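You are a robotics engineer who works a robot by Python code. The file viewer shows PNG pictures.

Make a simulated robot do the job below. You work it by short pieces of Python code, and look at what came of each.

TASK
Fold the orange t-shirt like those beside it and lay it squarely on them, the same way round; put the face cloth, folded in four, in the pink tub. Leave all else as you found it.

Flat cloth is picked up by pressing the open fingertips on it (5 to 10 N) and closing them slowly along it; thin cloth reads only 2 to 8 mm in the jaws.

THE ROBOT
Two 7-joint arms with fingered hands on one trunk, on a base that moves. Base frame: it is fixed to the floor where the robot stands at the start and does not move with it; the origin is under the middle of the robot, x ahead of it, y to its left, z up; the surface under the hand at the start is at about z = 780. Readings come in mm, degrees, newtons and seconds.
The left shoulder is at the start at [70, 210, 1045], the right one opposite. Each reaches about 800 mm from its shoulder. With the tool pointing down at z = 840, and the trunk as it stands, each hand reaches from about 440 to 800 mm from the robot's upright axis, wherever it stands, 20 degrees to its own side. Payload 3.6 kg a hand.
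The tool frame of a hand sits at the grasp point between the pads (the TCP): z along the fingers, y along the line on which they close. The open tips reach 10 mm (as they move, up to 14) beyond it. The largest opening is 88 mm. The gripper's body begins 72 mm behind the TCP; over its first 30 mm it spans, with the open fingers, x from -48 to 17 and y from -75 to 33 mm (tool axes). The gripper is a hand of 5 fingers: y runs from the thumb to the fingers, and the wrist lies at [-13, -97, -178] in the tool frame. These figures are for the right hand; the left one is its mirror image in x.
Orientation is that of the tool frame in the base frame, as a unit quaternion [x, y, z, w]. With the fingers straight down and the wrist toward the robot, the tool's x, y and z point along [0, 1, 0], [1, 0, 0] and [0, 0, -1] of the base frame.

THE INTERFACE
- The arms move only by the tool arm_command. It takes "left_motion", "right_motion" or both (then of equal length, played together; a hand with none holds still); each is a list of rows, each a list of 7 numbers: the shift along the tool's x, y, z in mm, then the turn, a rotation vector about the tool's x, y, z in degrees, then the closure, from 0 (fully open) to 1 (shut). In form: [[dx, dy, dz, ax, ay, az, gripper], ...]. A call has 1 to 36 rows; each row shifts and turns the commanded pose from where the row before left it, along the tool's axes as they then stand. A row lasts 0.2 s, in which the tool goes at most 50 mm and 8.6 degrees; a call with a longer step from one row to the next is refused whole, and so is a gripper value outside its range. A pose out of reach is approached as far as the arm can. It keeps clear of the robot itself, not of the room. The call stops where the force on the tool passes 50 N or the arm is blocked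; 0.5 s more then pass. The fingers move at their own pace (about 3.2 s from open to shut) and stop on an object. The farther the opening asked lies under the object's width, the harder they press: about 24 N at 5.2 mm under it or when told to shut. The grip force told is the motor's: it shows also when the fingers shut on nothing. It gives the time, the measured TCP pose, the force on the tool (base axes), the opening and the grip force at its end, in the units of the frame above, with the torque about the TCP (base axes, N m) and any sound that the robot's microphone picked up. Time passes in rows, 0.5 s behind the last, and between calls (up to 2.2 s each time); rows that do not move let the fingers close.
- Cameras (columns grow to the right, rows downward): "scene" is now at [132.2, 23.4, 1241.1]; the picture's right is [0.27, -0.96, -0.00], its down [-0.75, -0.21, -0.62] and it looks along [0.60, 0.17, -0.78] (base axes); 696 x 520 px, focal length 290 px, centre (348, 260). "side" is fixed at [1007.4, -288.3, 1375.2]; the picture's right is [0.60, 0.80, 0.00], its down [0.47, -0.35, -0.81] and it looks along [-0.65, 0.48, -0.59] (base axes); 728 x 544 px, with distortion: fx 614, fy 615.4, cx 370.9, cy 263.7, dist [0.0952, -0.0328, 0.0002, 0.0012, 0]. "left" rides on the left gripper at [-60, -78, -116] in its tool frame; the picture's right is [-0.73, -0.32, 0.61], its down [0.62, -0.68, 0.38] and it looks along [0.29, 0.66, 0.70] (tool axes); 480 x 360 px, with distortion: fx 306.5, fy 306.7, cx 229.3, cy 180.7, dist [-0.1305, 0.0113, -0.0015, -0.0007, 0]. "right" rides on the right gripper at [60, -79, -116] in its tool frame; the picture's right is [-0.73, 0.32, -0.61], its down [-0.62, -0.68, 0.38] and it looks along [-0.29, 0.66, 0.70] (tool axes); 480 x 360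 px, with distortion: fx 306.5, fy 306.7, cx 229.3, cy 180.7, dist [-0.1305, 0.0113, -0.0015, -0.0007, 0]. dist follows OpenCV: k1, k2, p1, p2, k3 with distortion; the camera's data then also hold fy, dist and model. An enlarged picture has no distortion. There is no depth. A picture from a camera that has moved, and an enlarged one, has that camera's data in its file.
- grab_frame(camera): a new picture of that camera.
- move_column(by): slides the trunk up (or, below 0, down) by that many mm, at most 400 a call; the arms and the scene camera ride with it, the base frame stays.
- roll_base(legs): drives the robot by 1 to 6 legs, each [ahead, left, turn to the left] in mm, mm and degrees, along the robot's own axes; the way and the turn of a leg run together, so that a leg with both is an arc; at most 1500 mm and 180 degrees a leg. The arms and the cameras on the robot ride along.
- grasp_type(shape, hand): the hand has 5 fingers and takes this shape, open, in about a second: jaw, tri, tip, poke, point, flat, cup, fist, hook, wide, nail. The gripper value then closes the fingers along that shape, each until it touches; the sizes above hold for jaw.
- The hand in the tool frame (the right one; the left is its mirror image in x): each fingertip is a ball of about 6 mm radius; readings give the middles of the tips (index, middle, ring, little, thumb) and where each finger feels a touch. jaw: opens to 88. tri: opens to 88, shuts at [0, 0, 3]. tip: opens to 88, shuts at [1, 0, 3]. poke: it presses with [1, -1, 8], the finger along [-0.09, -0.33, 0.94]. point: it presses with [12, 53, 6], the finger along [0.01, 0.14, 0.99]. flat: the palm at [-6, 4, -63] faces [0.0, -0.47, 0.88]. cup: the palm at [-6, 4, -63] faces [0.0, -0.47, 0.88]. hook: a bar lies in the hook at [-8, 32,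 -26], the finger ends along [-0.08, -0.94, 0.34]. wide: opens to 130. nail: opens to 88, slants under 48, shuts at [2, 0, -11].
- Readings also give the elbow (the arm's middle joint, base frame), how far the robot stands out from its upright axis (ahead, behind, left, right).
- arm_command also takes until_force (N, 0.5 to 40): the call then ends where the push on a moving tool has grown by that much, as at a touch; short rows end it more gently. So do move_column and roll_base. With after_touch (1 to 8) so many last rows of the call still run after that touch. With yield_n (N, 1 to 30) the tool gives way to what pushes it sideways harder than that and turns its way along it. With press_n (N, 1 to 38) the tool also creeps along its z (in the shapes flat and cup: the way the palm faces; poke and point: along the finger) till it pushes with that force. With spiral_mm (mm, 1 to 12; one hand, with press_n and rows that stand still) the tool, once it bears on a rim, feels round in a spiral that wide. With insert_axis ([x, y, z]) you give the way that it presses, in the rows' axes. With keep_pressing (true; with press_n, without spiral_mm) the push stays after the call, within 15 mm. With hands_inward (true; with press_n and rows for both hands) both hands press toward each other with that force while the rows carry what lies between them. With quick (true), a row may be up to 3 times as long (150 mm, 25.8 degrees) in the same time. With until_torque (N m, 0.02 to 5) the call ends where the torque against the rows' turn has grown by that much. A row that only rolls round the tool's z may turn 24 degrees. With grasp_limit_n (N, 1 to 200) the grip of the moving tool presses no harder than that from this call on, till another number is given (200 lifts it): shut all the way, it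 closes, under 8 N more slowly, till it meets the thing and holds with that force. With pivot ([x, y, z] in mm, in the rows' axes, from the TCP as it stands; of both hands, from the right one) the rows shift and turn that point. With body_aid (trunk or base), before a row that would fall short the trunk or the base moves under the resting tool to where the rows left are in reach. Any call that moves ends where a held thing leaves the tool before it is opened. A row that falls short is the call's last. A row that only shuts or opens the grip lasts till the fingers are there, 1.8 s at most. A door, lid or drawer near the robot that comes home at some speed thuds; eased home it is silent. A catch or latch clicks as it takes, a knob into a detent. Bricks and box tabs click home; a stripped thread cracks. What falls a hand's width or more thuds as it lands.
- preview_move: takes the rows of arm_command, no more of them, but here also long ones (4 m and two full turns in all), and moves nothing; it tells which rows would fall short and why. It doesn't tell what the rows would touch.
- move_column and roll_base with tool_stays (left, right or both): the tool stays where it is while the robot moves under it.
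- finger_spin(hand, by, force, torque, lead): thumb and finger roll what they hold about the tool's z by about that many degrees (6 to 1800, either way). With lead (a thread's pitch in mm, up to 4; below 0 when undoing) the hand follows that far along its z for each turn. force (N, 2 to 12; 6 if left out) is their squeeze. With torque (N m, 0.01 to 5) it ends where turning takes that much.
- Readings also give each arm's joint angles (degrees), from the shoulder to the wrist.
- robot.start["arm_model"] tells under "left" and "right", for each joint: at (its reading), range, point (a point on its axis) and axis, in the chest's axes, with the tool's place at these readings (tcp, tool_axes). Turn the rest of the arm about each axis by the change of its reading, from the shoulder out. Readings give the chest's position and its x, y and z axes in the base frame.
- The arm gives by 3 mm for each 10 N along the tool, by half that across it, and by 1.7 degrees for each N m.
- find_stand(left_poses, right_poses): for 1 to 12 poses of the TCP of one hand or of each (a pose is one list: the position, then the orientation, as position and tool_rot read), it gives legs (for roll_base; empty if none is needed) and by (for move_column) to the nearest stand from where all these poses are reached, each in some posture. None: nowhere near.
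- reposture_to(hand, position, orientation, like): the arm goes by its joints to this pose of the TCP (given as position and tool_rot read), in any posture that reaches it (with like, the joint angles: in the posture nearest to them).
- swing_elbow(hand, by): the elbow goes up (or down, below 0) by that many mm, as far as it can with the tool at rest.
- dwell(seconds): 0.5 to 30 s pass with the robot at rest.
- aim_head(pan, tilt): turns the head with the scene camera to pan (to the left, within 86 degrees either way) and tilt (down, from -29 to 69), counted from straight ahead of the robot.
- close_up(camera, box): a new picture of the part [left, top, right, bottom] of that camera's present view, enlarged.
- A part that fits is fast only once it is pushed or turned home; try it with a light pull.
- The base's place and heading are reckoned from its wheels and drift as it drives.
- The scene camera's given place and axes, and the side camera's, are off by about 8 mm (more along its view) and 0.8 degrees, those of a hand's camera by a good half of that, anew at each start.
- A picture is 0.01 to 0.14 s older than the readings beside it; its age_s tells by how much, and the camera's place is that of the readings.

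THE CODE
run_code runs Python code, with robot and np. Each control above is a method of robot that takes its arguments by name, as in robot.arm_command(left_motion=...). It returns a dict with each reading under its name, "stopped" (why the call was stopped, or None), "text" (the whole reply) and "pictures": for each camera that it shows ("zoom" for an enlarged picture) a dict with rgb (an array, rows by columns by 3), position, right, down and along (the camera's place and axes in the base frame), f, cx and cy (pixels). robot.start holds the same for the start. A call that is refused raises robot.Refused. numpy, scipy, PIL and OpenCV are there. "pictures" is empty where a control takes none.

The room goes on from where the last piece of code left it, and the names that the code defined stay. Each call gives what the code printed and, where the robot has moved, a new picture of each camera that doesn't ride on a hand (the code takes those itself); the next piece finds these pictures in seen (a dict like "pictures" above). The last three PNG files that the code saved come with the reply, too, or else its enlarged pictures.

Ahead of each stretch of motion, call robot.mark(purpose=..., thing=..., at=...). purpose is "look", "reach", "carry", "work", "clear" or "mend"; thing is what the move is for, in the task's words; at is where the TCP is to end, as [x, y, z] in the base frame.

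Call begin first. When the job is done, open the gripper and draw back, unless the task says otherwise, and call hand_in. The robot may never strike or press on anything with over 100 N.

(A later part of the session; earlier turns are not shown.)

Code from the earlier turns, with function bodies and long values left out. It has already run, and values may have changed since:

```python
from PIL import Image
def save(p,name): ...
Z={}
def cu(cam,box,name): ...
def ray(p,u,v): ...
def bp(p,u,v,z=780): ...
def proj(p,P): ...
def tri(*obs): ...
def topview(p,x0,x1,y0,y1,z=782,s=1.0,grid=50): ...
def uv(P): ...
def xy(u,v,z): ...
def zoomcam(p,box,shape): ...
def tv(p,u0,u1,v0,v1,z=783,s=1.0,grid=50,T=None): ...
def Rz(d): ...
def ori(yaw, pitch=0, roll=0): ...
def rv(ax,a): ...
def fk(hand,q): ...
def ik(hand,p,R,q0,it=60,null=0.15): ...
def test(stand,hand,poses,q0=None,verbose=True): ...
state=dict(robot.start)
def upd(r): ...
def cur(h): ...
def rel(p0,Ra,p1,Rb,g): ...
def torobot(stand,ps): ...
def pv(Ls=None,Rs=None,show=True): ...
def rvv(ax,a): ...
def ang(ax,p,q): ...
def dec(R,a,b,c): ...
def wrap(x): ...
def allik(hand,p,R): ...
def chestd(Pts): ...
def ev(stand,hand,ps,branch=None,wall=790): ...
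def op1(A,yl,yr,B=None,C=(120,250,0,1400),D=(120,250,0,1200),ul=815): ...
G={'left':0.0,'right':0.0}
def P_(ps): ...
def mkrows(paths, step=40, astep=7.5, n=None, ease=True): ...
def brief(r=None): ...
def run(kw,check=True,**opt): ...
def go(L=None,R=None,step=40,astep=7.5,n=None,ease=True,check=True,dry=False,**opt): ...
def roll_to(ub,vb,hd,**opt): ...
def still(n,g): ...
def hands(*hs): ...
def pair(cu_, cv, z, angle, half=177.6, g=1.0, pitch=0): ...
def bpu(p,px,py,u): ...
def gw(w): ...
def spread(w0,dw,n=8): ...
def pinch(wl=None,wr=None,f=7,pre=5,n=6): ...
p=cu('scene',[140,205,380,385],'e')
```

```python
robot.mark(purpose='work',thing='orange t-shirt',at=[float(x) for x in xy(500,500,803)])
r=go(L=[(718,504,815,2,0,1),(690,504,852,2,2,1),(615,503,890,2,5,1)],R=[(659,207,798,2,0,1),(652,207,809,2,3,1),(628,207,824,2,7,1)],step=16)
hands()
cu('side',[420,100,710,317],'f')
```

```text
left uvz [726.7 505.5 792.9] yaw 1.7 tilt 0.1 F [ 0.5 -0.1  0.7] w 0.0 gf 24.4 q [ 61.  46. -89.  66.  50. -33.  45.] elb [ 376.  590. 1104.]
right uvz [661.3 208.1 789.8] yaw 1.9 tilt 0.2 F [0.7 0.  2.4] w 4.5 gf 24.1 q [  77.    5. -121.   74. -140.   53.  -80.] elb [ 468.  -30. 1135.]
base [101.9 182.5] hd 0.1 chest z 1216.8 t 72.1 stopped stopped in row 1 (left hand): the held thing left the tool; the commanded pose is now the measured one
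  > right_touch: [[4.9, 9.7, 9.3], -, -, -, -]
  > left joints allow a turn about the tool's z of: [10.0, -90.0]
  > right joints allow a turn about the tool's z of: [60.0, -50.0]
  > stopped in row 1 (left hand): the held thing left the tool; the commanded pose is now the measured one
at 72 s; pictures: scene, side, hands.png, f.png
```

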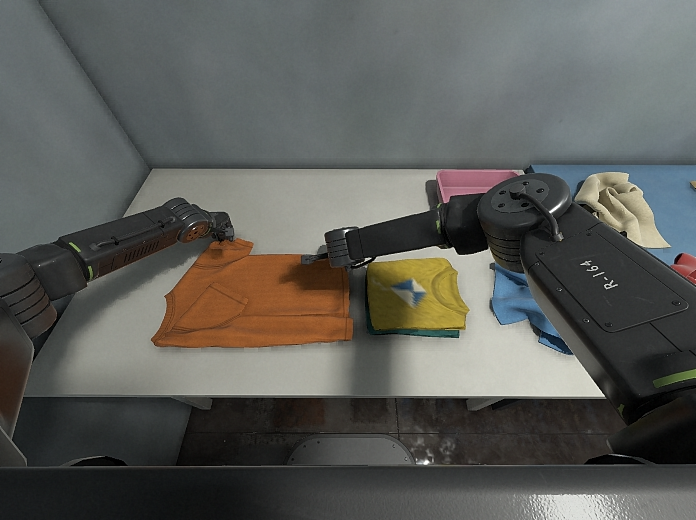

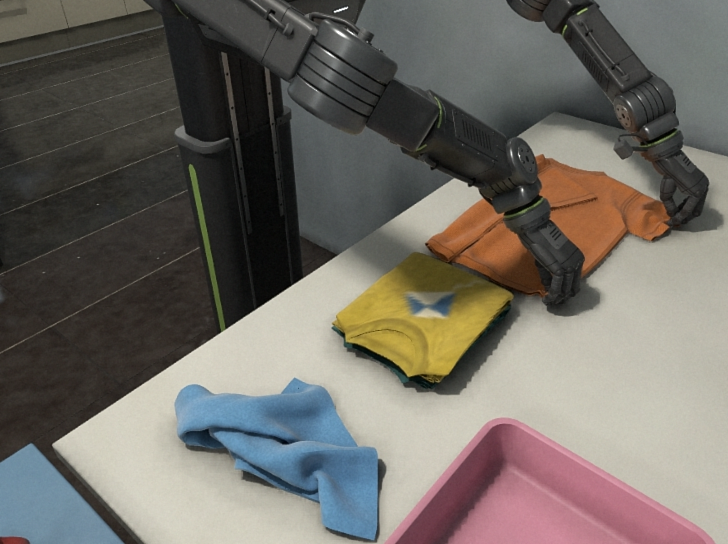

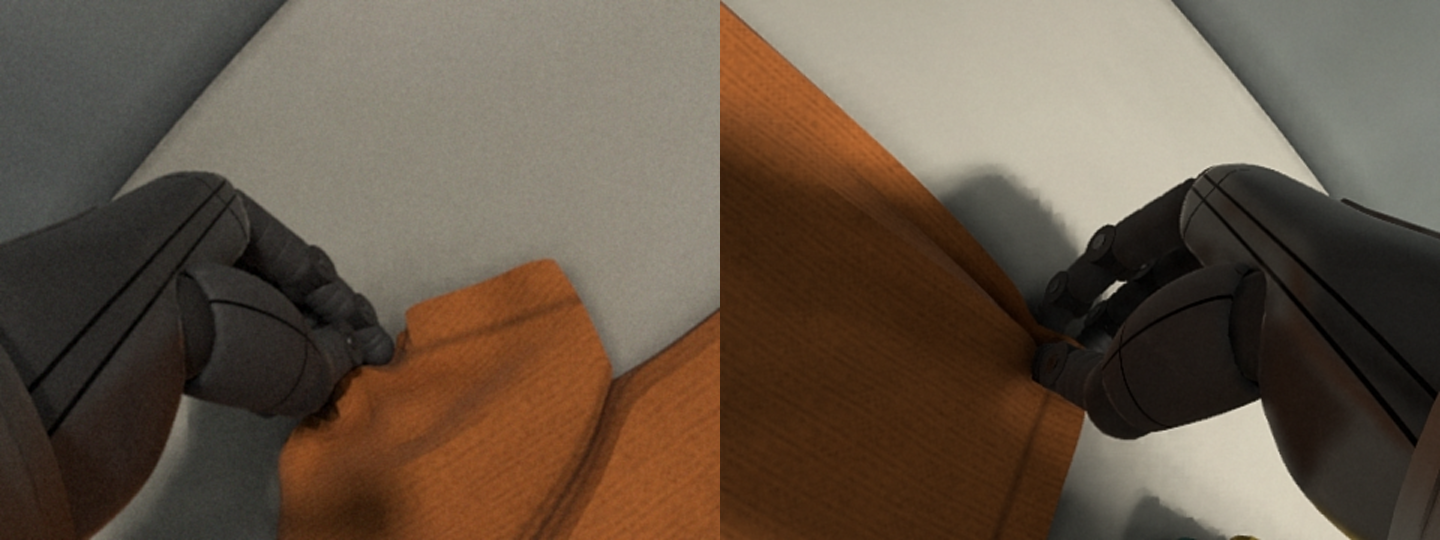

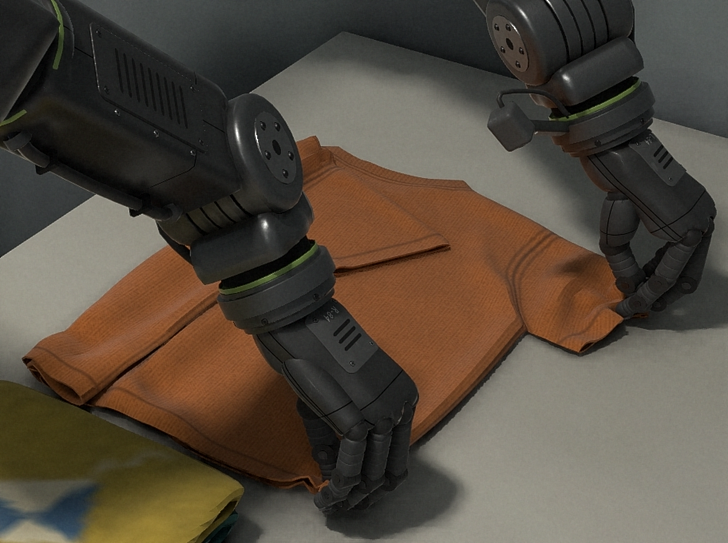

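```python
robot.mark(purpose='mend',thing='orange t-shirt',at=[float(x) for x in xy(715,505,825)])
r=go(L=[(727,505,812,2,0,1.0),(718,505,825,2,0,gw(46))],n=6)
hands()
p=cu('scene',[140,205,380,385],'e'); Image.fromarray(np.hstack([tv(p,600,800,400,640,z=784,s=2.5,grid=20),tv(Z['hleft'],600,800,400,640,z=784,s=2.5,grid=20)])).save('g.png')
cu('side',[590,130,728,260],'f')
```

```text
left uvz [717.9 505.1 825.4] yaw 1.7 tilt 0.1 F [0.5 0.6 0.6] w 46.0 gf 0.2 q [ 63.  50. -88.  75.  49. -38.  46.] elb [ 365.  609. 1120.]
right uvz [661.3 207.8 790.3] yaw 1.9 tilt 0.3 F [-0.3  0.3  0.9] w 2.7 gf 23.8 q [  77.    5. -121.   74. -140.   53.  -80.] elb [ 468.  -31. 1135.]
base [101.9 182.5] hd 0.1 chest z 1216.9 t 74.3 stopped None
  > left joints allow a turn about the tool's z of: [10.0, -100.0]
at 74 s; pictures: scene, side, e.png, g.png, f.png
```

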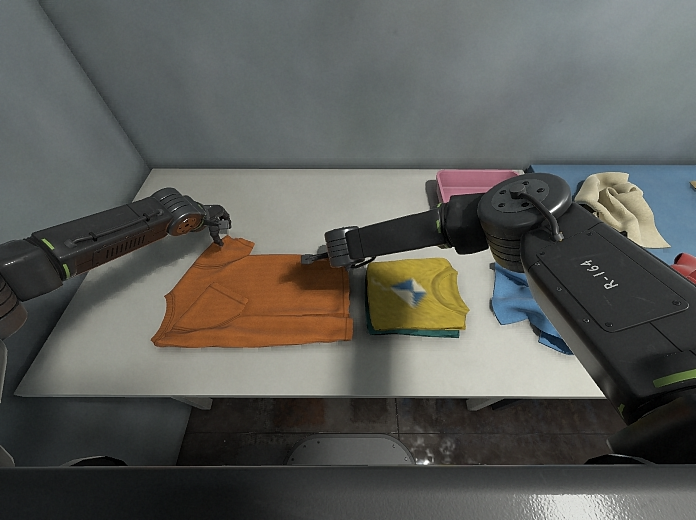

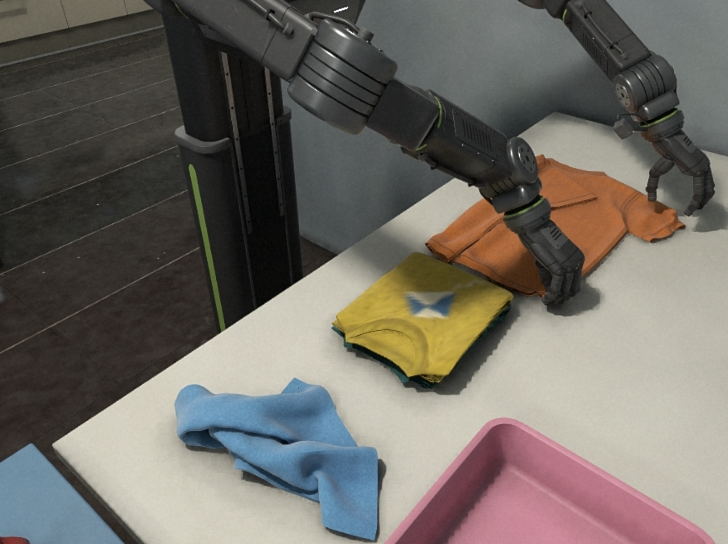

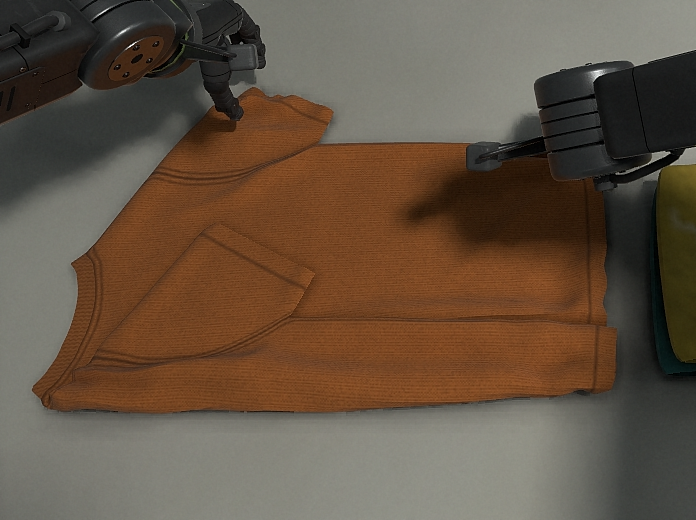

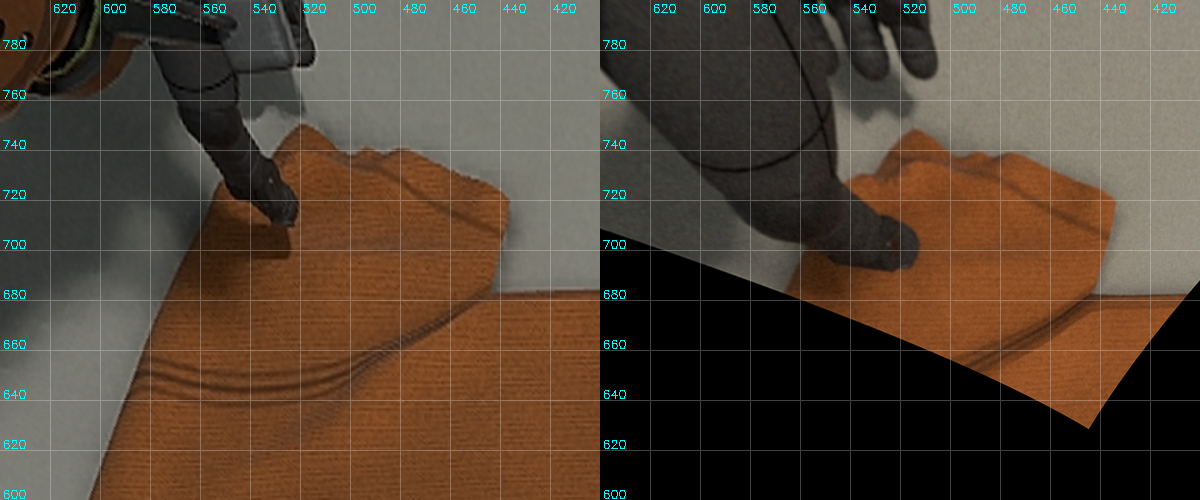

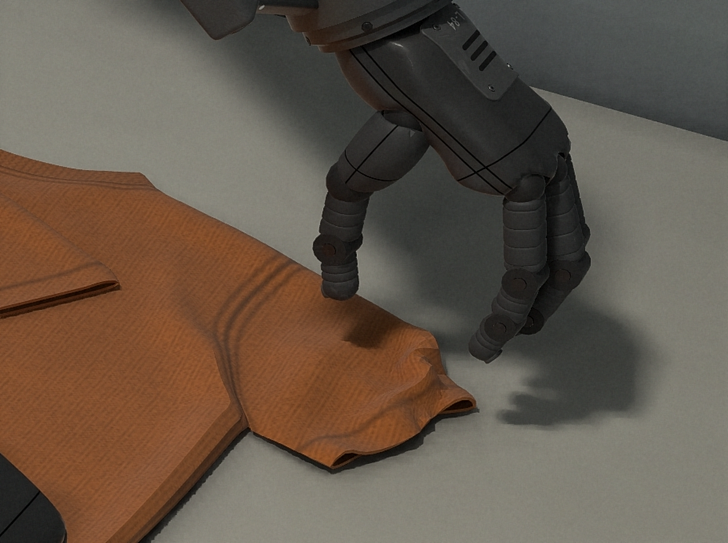

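```python
robot.mark(purpose='mend',thing='orange t-shirt',at=[float(x) for x in xy(709,508,791)])
r=go(L=[(709,508,794,2,0,gw(46))],step=12)
pinch(46,None,n=8)
hands()
cu('side',[590,130,728,260],'f')
```

```text
left uvz [709.  507.9 793.9] yaw 2.3 tilt 0.2 F [0.2 0.3 1. ] w 46.1 gf 0.0 q [ 59.  49. -87.  72.  46. -35.  49.] elb [ 362.  604. 1105.]
right uvz [661.2 207.8 790.4] yaw 1.9 tilt 0.2 F [-0.2  0.1  0.8] w 2.7 gf 24.2 q [  77.    5. -121.   74. -140.   53.  -80.] elb [ 468.  -31. 1135.]
base [101.9 182.5] hd 0.1 chest z 1216.9 t 75.7 stopped None
  > left joints allow a turn about the tool's z of: [10.0, -100.0]
touch [('left', 791.1, [0.3, 1.3, 6.7], 46.5)]
left uvz [709.1 506.3 790. ] yaw 2.1 tilt 0.3 F [ 0.9 -1.1  7.9] w 6.8 gf 24.3 q [ 59.  48. -87.  72.  46. -34.  49.] elb [ 363.  602. 1102.]
right uvz [660.8 207.3 790.6] yaw 1.9 tilt 0.2 F [ 0.1 -0.1  0.9] w 2.7 gf 24.4 q [  77.    5. -121.   74. -140.   53.  -80.] elb [ 468.  -31. 1135.]
base [101.9 182.5] hd 0.1 chest z 1216.9 t 81.6 stopped None
  > left_mean force: [1.06, 0.1, 6.61]
  > left_touch: [[-2.4, 13.3, 9.8], -, -, -, -]
  > right_mean force: [0.07, -0.02, 0.77]
  > left joints allow a turn about the tool's z of: [10.0, -100.0]
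at 82 s; pictures: scene, side, hands.png, f.png
```

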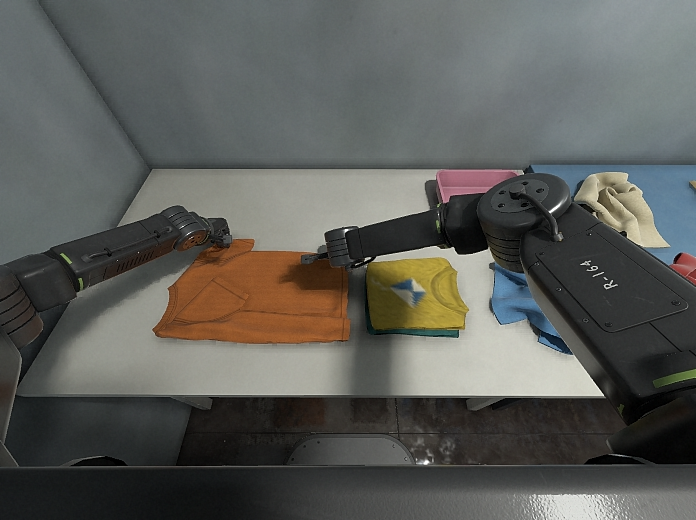

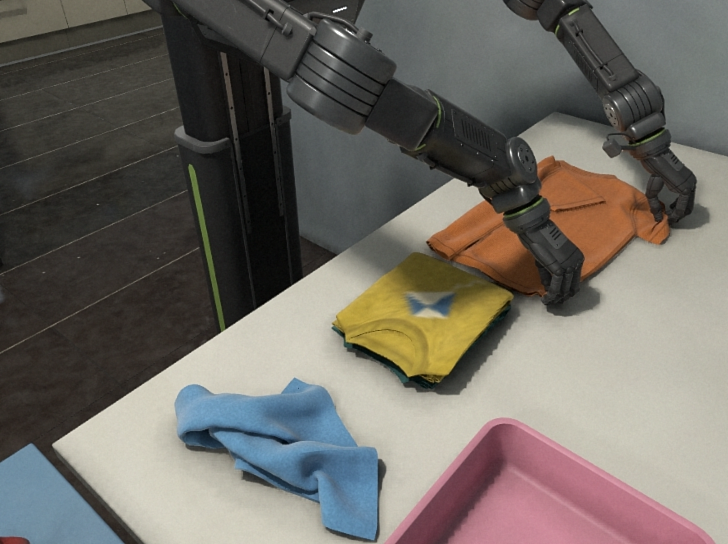

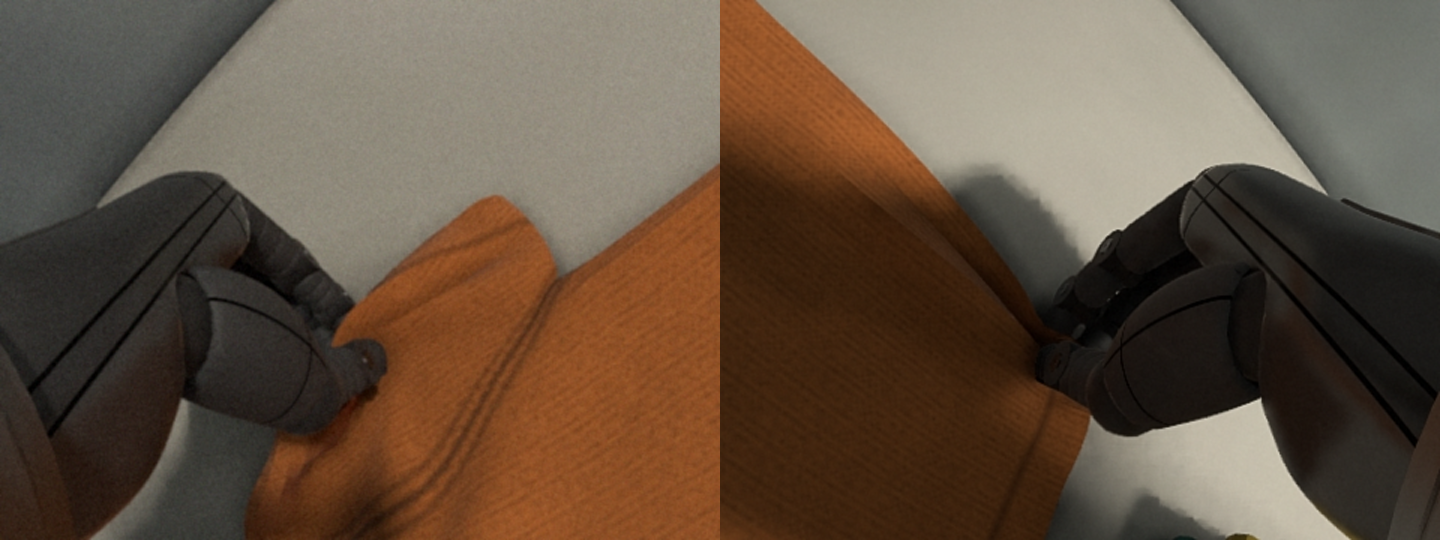

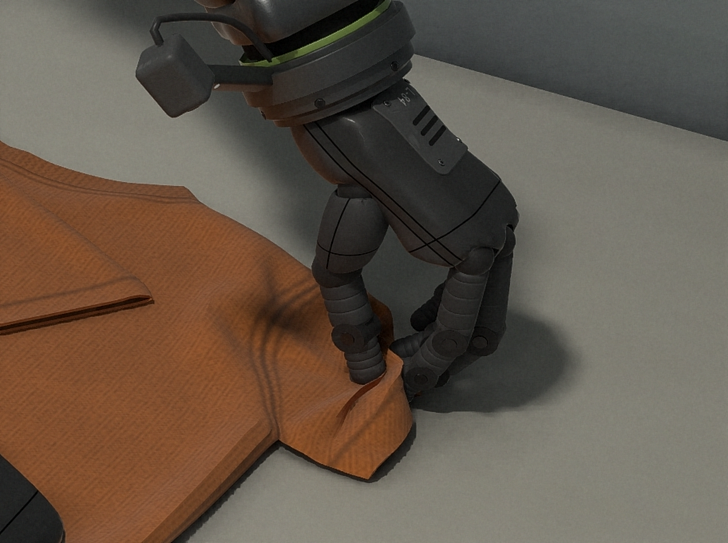

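```python
p=cu('scene',[140,205,380,385],'e'); Image.fromarray(tv(p,380,850,120,680,z=784,s=1.6,grid=50)).save('g.png')
```

```text
at 82 s; pictures: e.png, g.png
```

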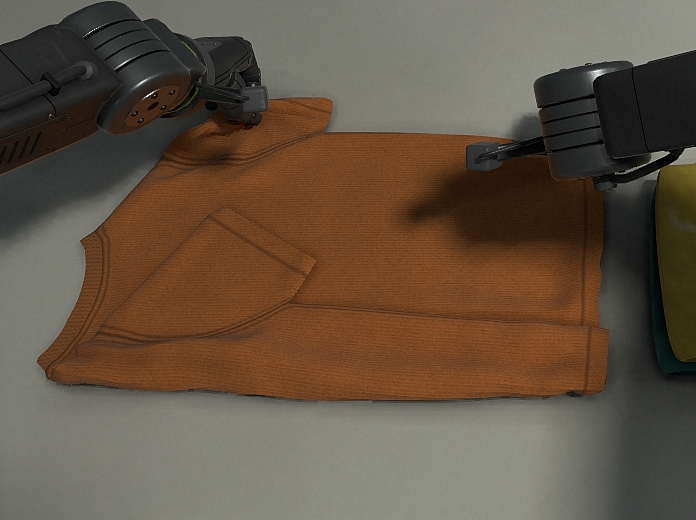

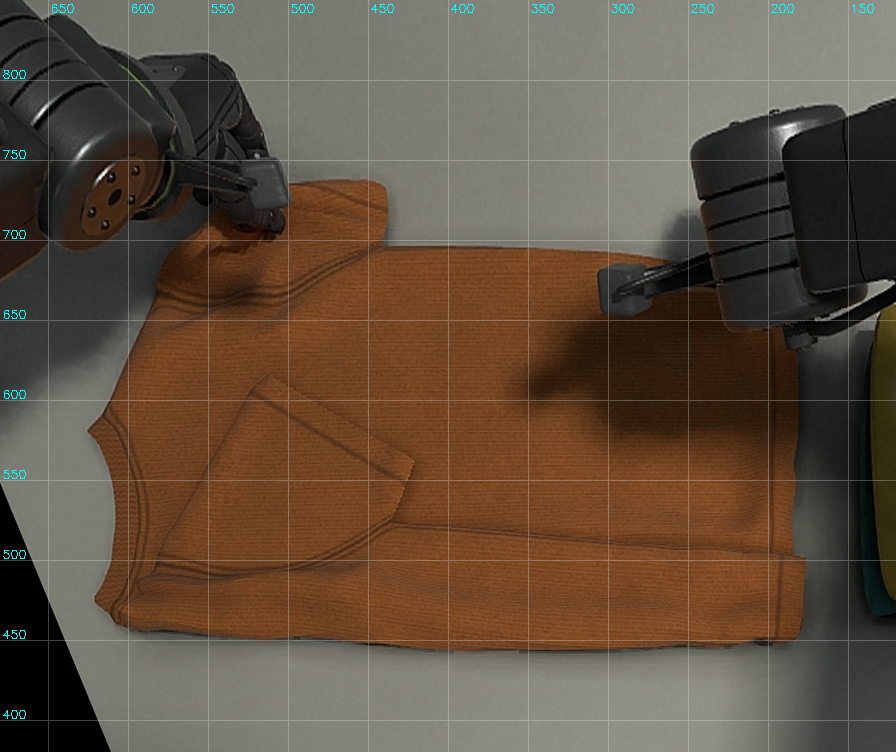

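```python
robot.mark(purpose='work',thing='orange t-shirt',at=[float(x) for x in xy(551,505,803)])
r=go(L=[(703,506,812,2,0,1),(678,506,845,2,2,1),(628,506,866,2,5,1)],R=[(659,207,799,2,0,1),(651,207,811,2,3,1),(628,207,826,2,7,1)],step=14)
hands()
cu('side',[420,100,710,317],'f')
```

```text
left uvz [628.2 507.2 863.5] yaw 2.4 tilt 4.4 F [0.4 0.2 0.3] w 1.2 gf 23.8 q [ 56.  68. -82. 105.  32. -44.  64.] elb [ 288.  665. 1141.]
right uvz [628.  207.3 825.7] yaw 1.9 tilt 6.9 F [-0.3  0.2  0.4] w 2.6 gf 24.5 q [  81.    9. -122.   91. -151.   65.  -69.] elb [ 471.  -51. 1153.]
base [101.9 182.5] hd 0.1 chest z 1216.9 t 84.1 stopped None
  > left joints allow a turn about the tool's z of: [20.0, -140.0]
  > right joints allow a turn about the tool's z of: [80.0, -80.0]
at 85 s; pictures: scene, side, hands.png, f.png
```

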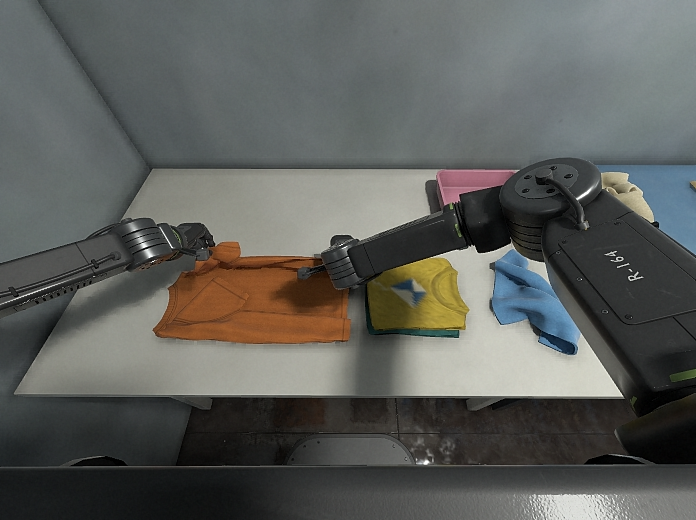

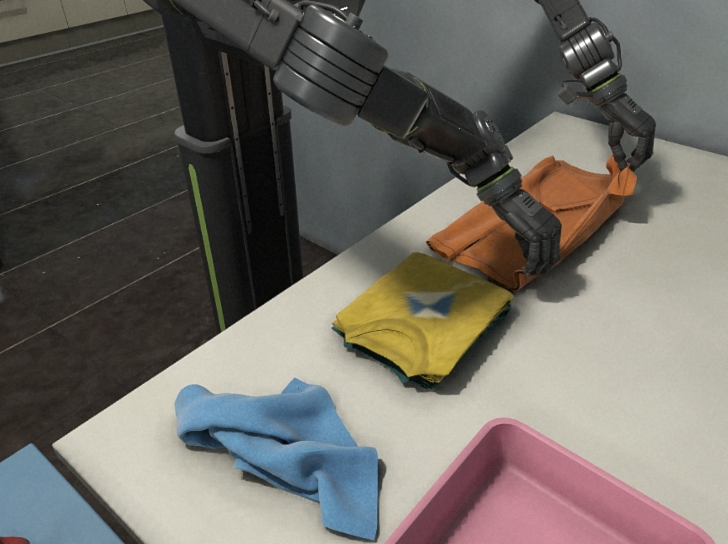

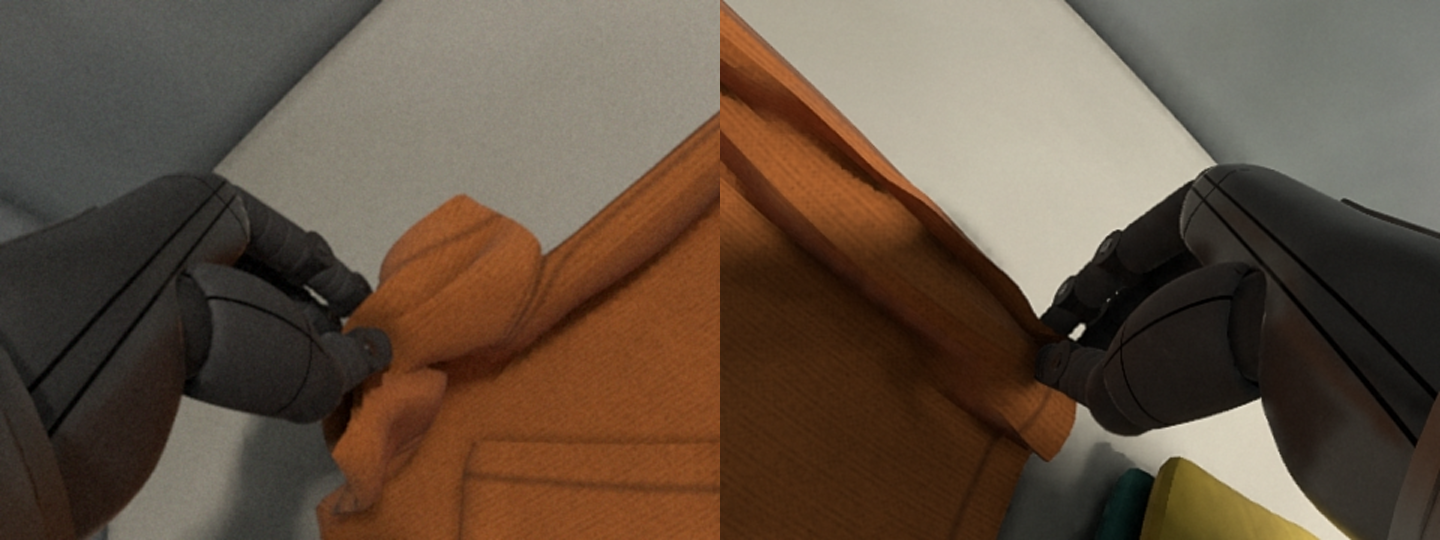

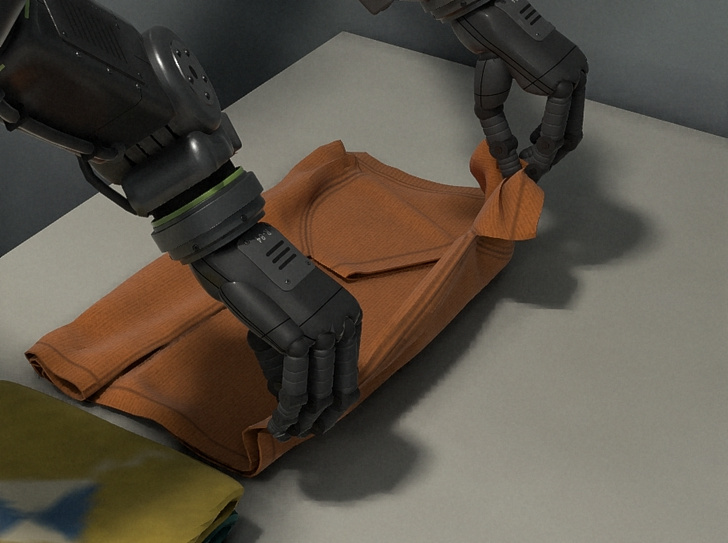

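```python
robot.mark(purpose='work',thing='orange t-shirt',at=[float(x) for x in xy(542,506,807)])
r=go(L=[(585,507,856,2,12,1),(555,506,830,2,18,1),(541,506,808,2,22,1)],R=[(612,206,824,2,12,1),(598,206,816,2,17,1),(591,206,805,2,20,1)],step=14,astep=4)
hands()
cu('side',[420,100,710,317],'f')
p=cu('scene',[140,205,380,385],'e'); Image.fromarray(tv(p,380,850,120,680,z=786,s=1.6,grid=50)).save('g.png')
```

```text
left uvz [541.3 506.  808.2] yaw 1.9 tilt 21.9 F [-0.1  0.5  1.9] w 0.5 gf 24.0 q [ 31.  74. -82. 115. -30. -45. 111.] elb [ 229.  679. 1123.]
right uvz [591.8 206.6 805.1] yaw 2.2 tilt 19.9 F [-0.6  1.7  1.6] w 2.5 gf 24.4 q [  83.   -1. -139.   97. -164.   76.  -43.] elb [ 473.   -6. 1158.]
base [101.9 182.5] hd 0.1 chest z 1215.5 t 87.1 stopped None
  > left joints allow a turn about the tool's z of: [280.0, -50.0]
  > right joints allow a turn about the tool's z of: [260.0, 0.0]
at 87 s; pictures: scene, side, f.png, e.png, g.png
```

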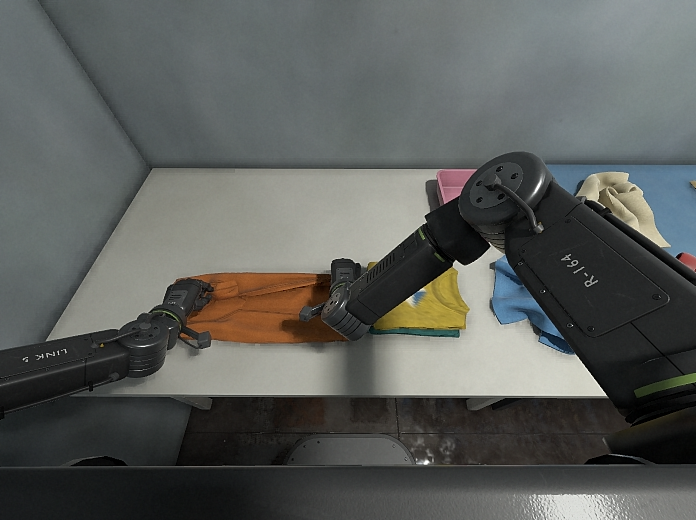

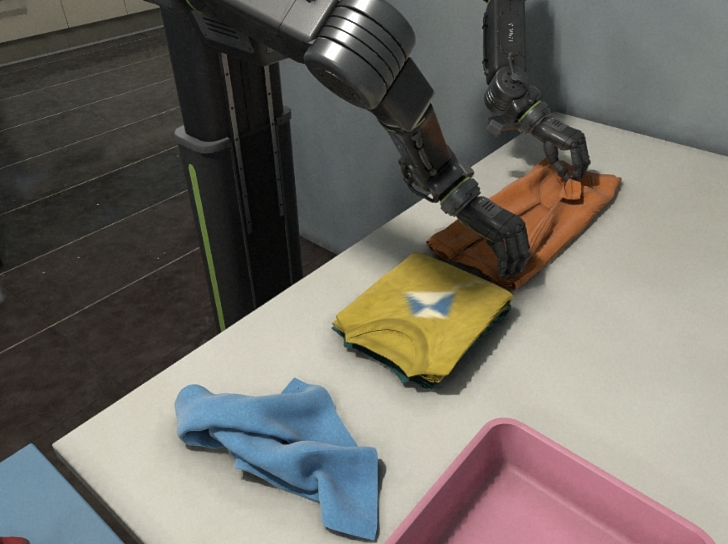

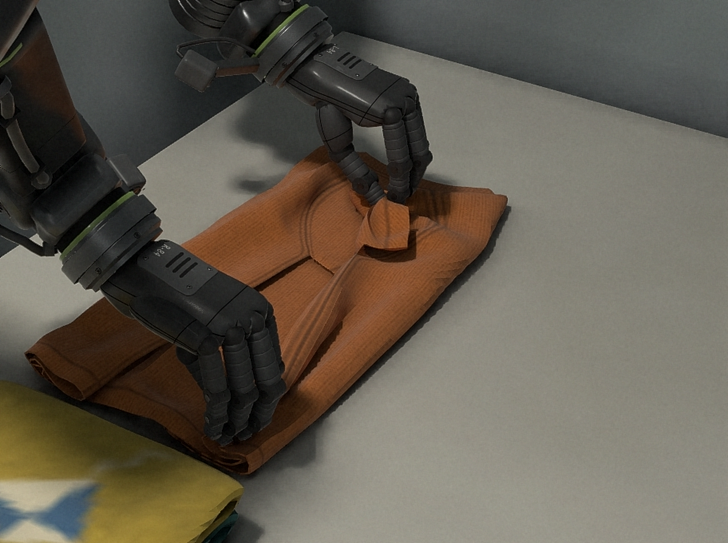

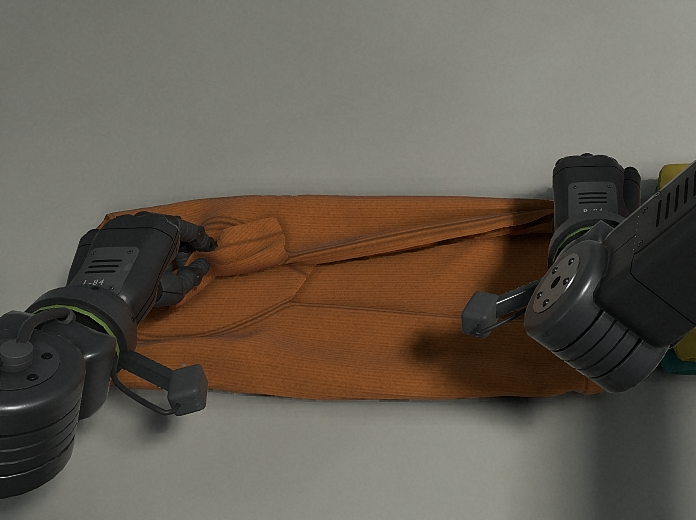

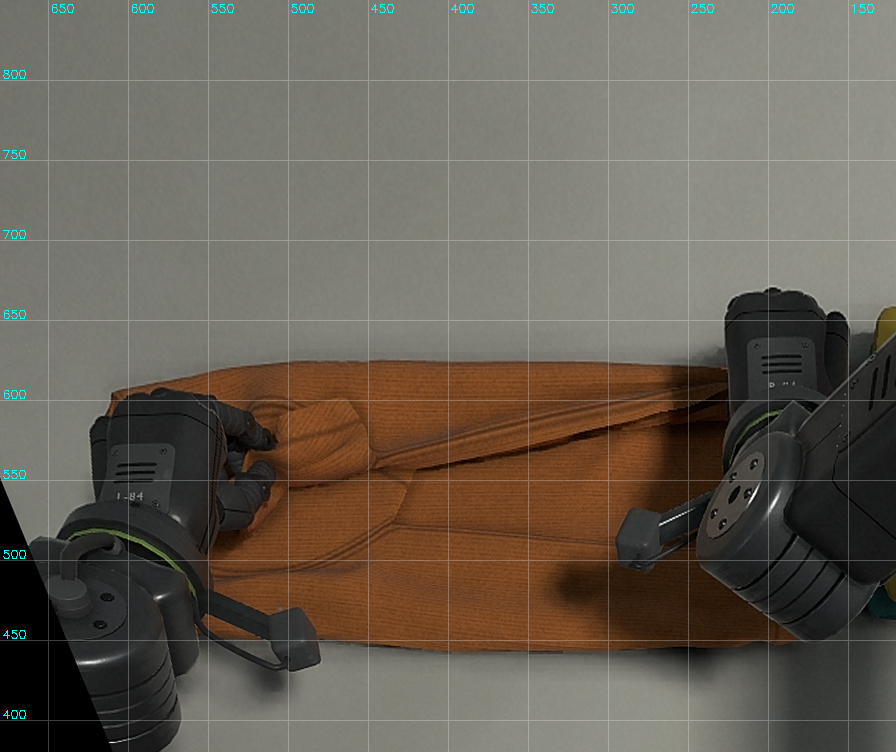

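```python
robot.mark(purpose='clear',thing='orange t-shirt',at=[float(x) for x in xy(520,470,900)])
r=go(L=[(527,506,811,2,12,gw(30)),(500,506,808,2,2,gw(34)),(478,506,812,2,0,gw(34))],R=[(577,206,808,2,10,gw(30)),(558,206,805,2,2,gw(34)),(542,206,808,2,0,gw(34))],n=12,ease=False)
r=go(L=[(474,506,850,0,0,gw(40)),(560,480,930,-20,0,gw(50))],R=[(538,206,850,4,0,gw(40)),(510,120,930,30,0,gw(50))],step=35)
cu('side',[420,100,710,317],'f')
p=cu('scene',[140,205,380,385],'e'); Image.fromarray(tv(p,380,750,120,680,z=786,s=1.6,grid=50)).save('g.png')
```

```text
left uvz [477.9 505.9 811.4] yaw 2.0 tilt 0.7 F [0.3 0.4 0.4] w 33.0 gf 0.0 q [ 38.  81. -86. 124.   7. -45.  85.] elb [ 218.  690. 1159.]
right uvz [541.5 205.8 807.4] yaw 2.0 tilt 0.3 F [ 0.1 -0.4 -0.2] w 33.5 gf 0.1 q [  84.    6. -130.  103. -147.   68.  -57.] elb [ 474.  -39. 1168.]
base [101.9 182.5] hd 0.1 chest z 1217.1 t 90.1 stopped None
  > left joints allow a turn about the tool's z of: [30.0, -40.0]
  > right joints allow a turn about the tool's z of: [100.0, -90.0]
left uvz [560.2 479.8 930.1] yaw -20.3 tilt 0.6 F [-0.2  0.3  0.5] w 49.5 gf 0.1 q [ 58.  80. -76. 120.  59. -44.  30.] elb [ 240.  689. 1180.]
right uvz [509.7 121.  930.2] yaw 29.7 tilt 0.1 F [ 0.  -0.3  0.2] w 49.1 gf 0.1 q [  99.   38. -124.  132. -147.   56.  -92.] elb [ 426. -200. 1241.]
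base [101.9 182.5] hd 0.1 chest z 1216.9 t 91.9 stopped None
  > left joints allow a turn about the tool's z of: [130.0, -50.0]
  > right joints allow a turn about the tool's z of: [300.0, -40.0]
at 92 s; pictures: scene, side, f.png, e.png, g.png
```

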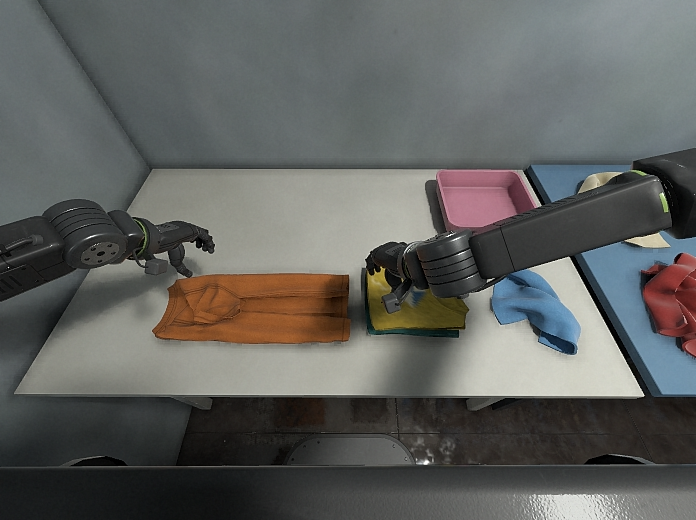

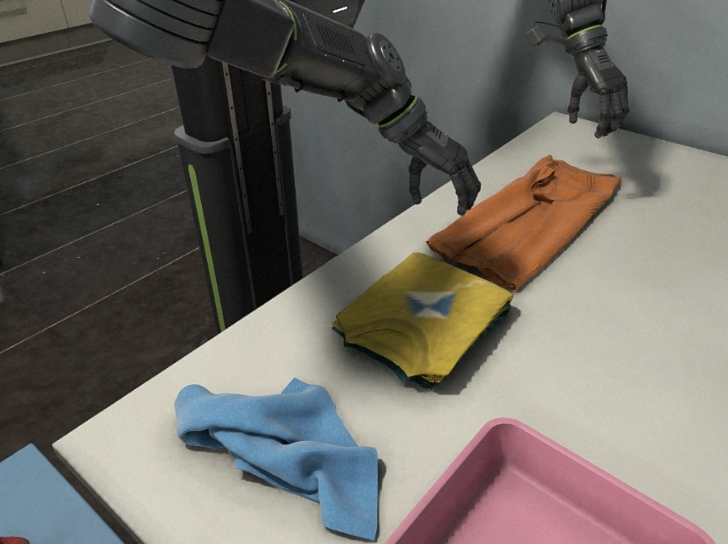

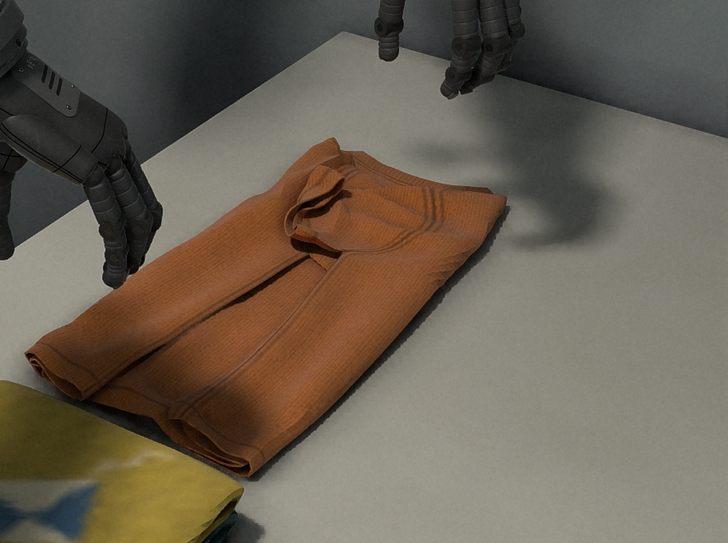

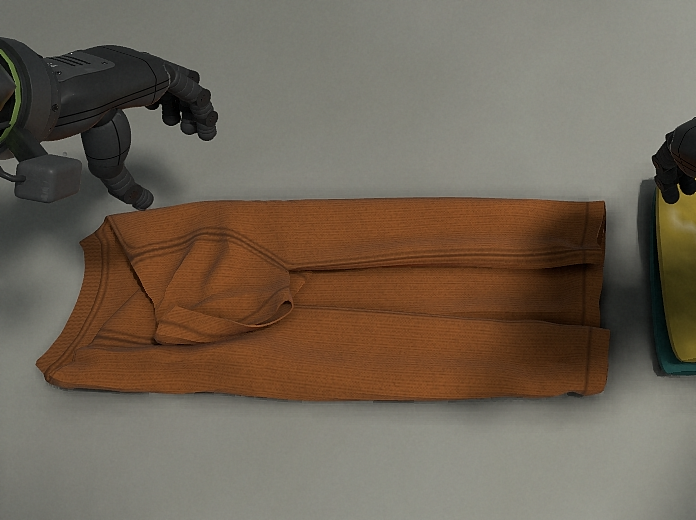

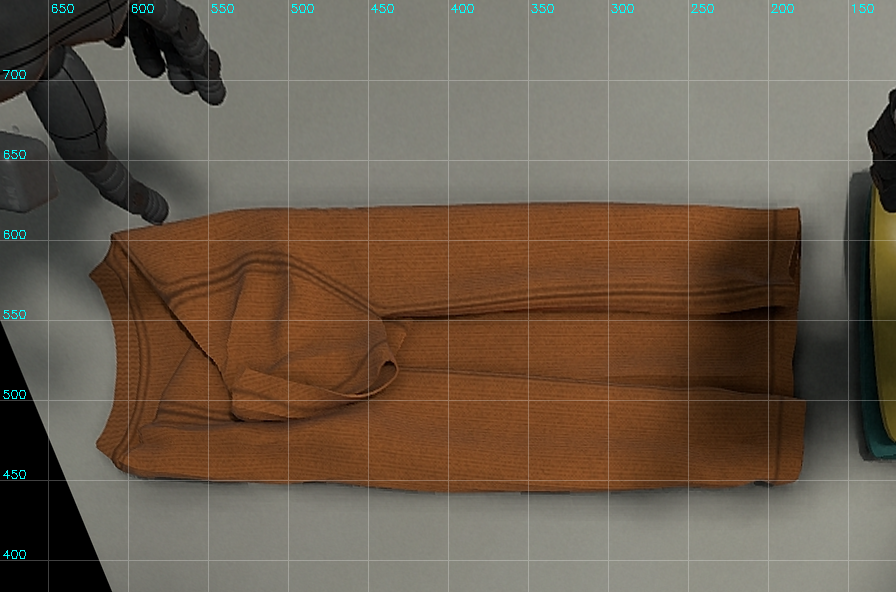

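```python
pf=cu('side',[505,145,595,212],'f')
pe=cu('scene',[165,265,265,340],'e')
hands()
```

```text
at 92 s; pictures: f.png, e.png, hands.png
```

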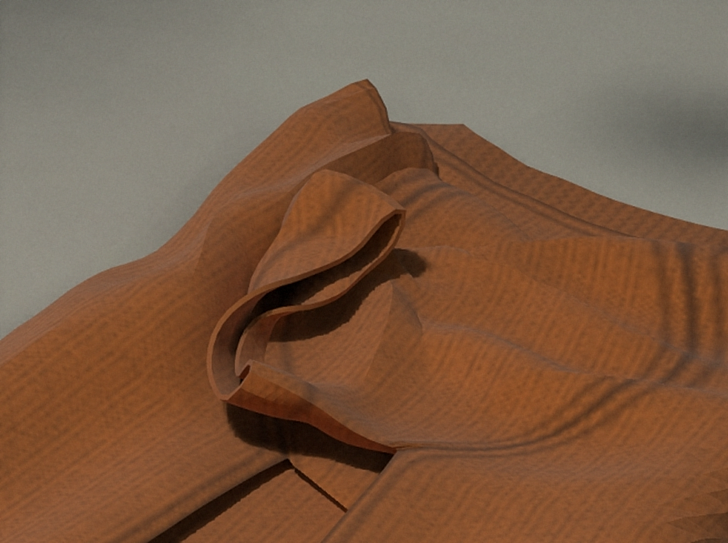

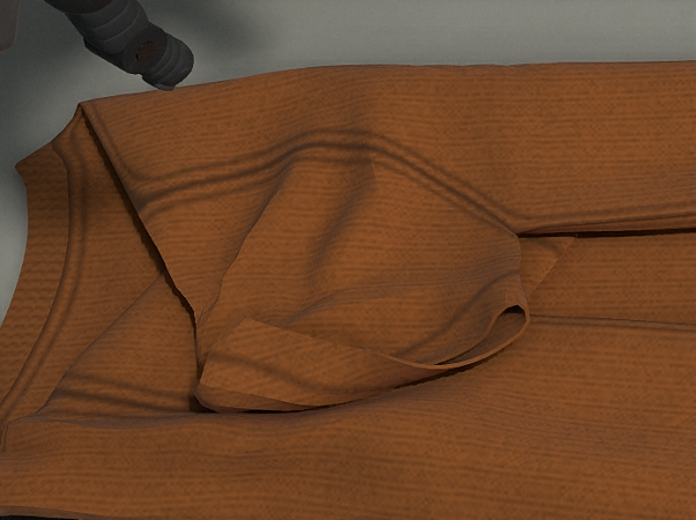

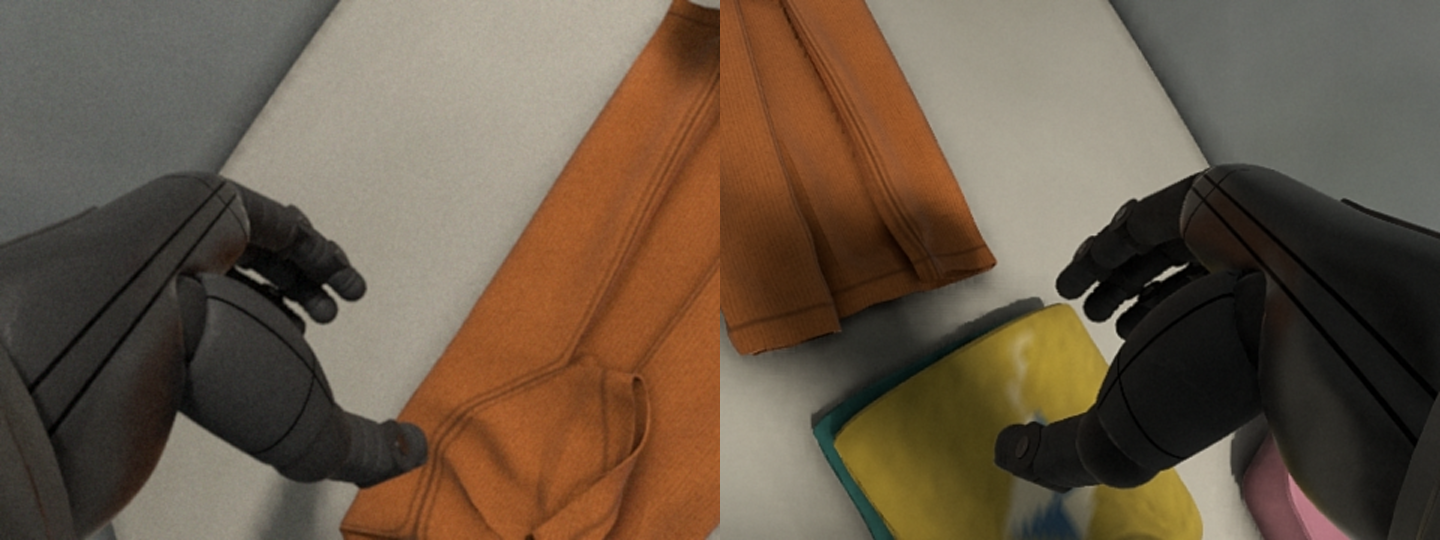

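```python
for n,o in dict(tip=((pf,403,210),(pe,245,318)),low=((pf,245,368),(pe,510,303)),pit=((pf,395,450),(pe,520,236))).items():
    X,res=tri(*o); print(n,uv(X),res)
hl=Z['hleft']
for n,o in dict(tip=((hl,557/1.5,513/1.5),(pe,245,318)),low=((hl,636/1.5,375/1.5),(pe,510,303)),pit=((hl,570/1.5,363/1.5),(pe,520,236))).items():
    X,res=tri(*o); print(n,uv(X),res)
def here():
    b=state['robot x, y, heading']; q=uv([b[0],b[1],0]); return (q[0],q[1],b[2]-13.5,state['chest position'][2])
H=here()
for C in (H,(100,130,0,H[3]),(130,120,0,H[3]),(130,150,-10,H[3]),(130,140,0,1150)):
  for yl,yr in ((-90,90),(-75,75),(-60,60),(-90,60)):
    print(np.round(C),yl,yr,end=' ')
    far=[(600,210,850),(600,210,790),(610,80,880),(620,-35,835),(600,330,900),(590,340,790),(600,150,1020),(610,-45,850)]; near=[(f[0]-130,)+f[1:] for f in far]
    t=pv([(C,f+(yl,)) for f in far],[(C,f+(yr,)) for f in near],show=False)
    print(' | '.join(l.split(';')[0]+l.split(';')[1] if ';' in l else l for l in t.split('\n')))
```

```text
tip [505.2 508.3 824.9] [4.1 4.1]
low [510.3 425.5 821.8] [2.2 2.2]
pit [543.  434.8 807.7] [4. 4.]
tip [497.  492.5 842.1] [4.3 4.3]
low [510.5 424.5 819.2] [1. 1.]
pit [543.8 434.3 800.5] [0.8 0.8]
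[ 102.  183.    0. 1217.] -90 90 left hand would fall short: row 4, 8 (row 4: joint 2 at its end (1 is at the shoulder) short by 10.0 mm and 0.0 degrees | right hand would fall short: row 3, 4, 5, 7, 8 (row 3: joint 3, 7 at its end (1 is at the shoulder) short by 70.0 mm and 1.0 degrees
[ 102.  183.    0. 1217.] -75 75 right hand would fall short: row 4, 5, 8 (row 4: joint 3, 7 at its end (1 is at the shoulder) short by 94.0 mm and 0.0 degrees
[ 102.  183.    0. 1217.] -60 60 right hand would fall short: row 8 (row 8: joint 3, 7 at its end (1 is at the shoulder) short by 23.0 mm and 0.0 degrees
[ 102.  183.    0. 1217.] -90 60 left hand would fall short: row 4, 8 (row 4: joint 2 at its end (1 is at the shoulder) short by 10.0 mm and 0.0 degrees | right hand would fall short: row 8 (row 8: joint 3, 7 at its end (1 is at the shoulder) short by 23.0 mm and 0.0 degrees
[ 100.  130.    0. 1217.] -90 90 right hand would fall short: row 3, 4, 5, 7, 8 (row 3: joint 3, 7 at its end (1 is at the shoulder) short by 31.0 mm and 0.0 degrees
[ 100.  130.    0. 1217.] -75 75 right hand would fall short: row 4, 8 (row 4: joint 3, 7 at its end (1 is at the shoulder) short by 32.0 mm and 1.0 degrees
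[ 100.  130.    0. 1217.] -60 60 every row is in reach
[ 100.  130.    0. 1217.] -90 60 every row is in reach
[ 130.  120.    0. 1217.] -90 90 right hand would fall short: row 4, 5, 7, 8 (row 4: joint 3, 7 at its end (1 is at the shoulder) short by 94.0 mm and 1.0 degrees
[ 130.  120.    0. 1217.] -75 75 right hand would fall short: row 8 (row 8: joint 3, 7 at its end (1 is at the shoulder) short by 19.0 mm and 0.0 degrees
[ 130.  120.    0. 1217.] -60 60 every row is in reach
[ 130.  120.    0. 1217.] -90 60 every row is in reach
[ 130.  150.  -10. 1217.] -90 90 right hand would fall short: row 3, 4, 5, 6, 8 (row 3: joint 3, 5 at its end (1 is at the shoulder) short by 10.0 mm and 0.0 degrees
[ 130.  150.  -10. 1217.] -75 75 right hand would fall short: row 4, 8 (row 4: joint 3, 7 at its end (1 is at the shoulder) short by 43.0 mm and 1.0 degrees
[ 130.  150.  -10. 1217.] -60 60 every row is in reach
[ 130.  150.  -10. 1217.] -90 60 every row is in reach
[ 130  140    0 1150] -90 90 right hand would fall short: row 3, 4, 5, 7, 8 (row 3: joint 3, 7 at its end (1 is at the shoulder) short by 29.0 mm and 0.0 degrees
[ 130  140    0 1150] -75 75 right hand would fall short: row 4, 8 (row 4: joint 3, 7 at its end (1 is at the shoulder) short by 53.0 mm and 0.0 degrees
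[ 130  140    0 1150] -60 60 every row is in reach
[ 130  140    0 1150] -90 60 every row is in reach
at 92 s; pictures: scene, side
```

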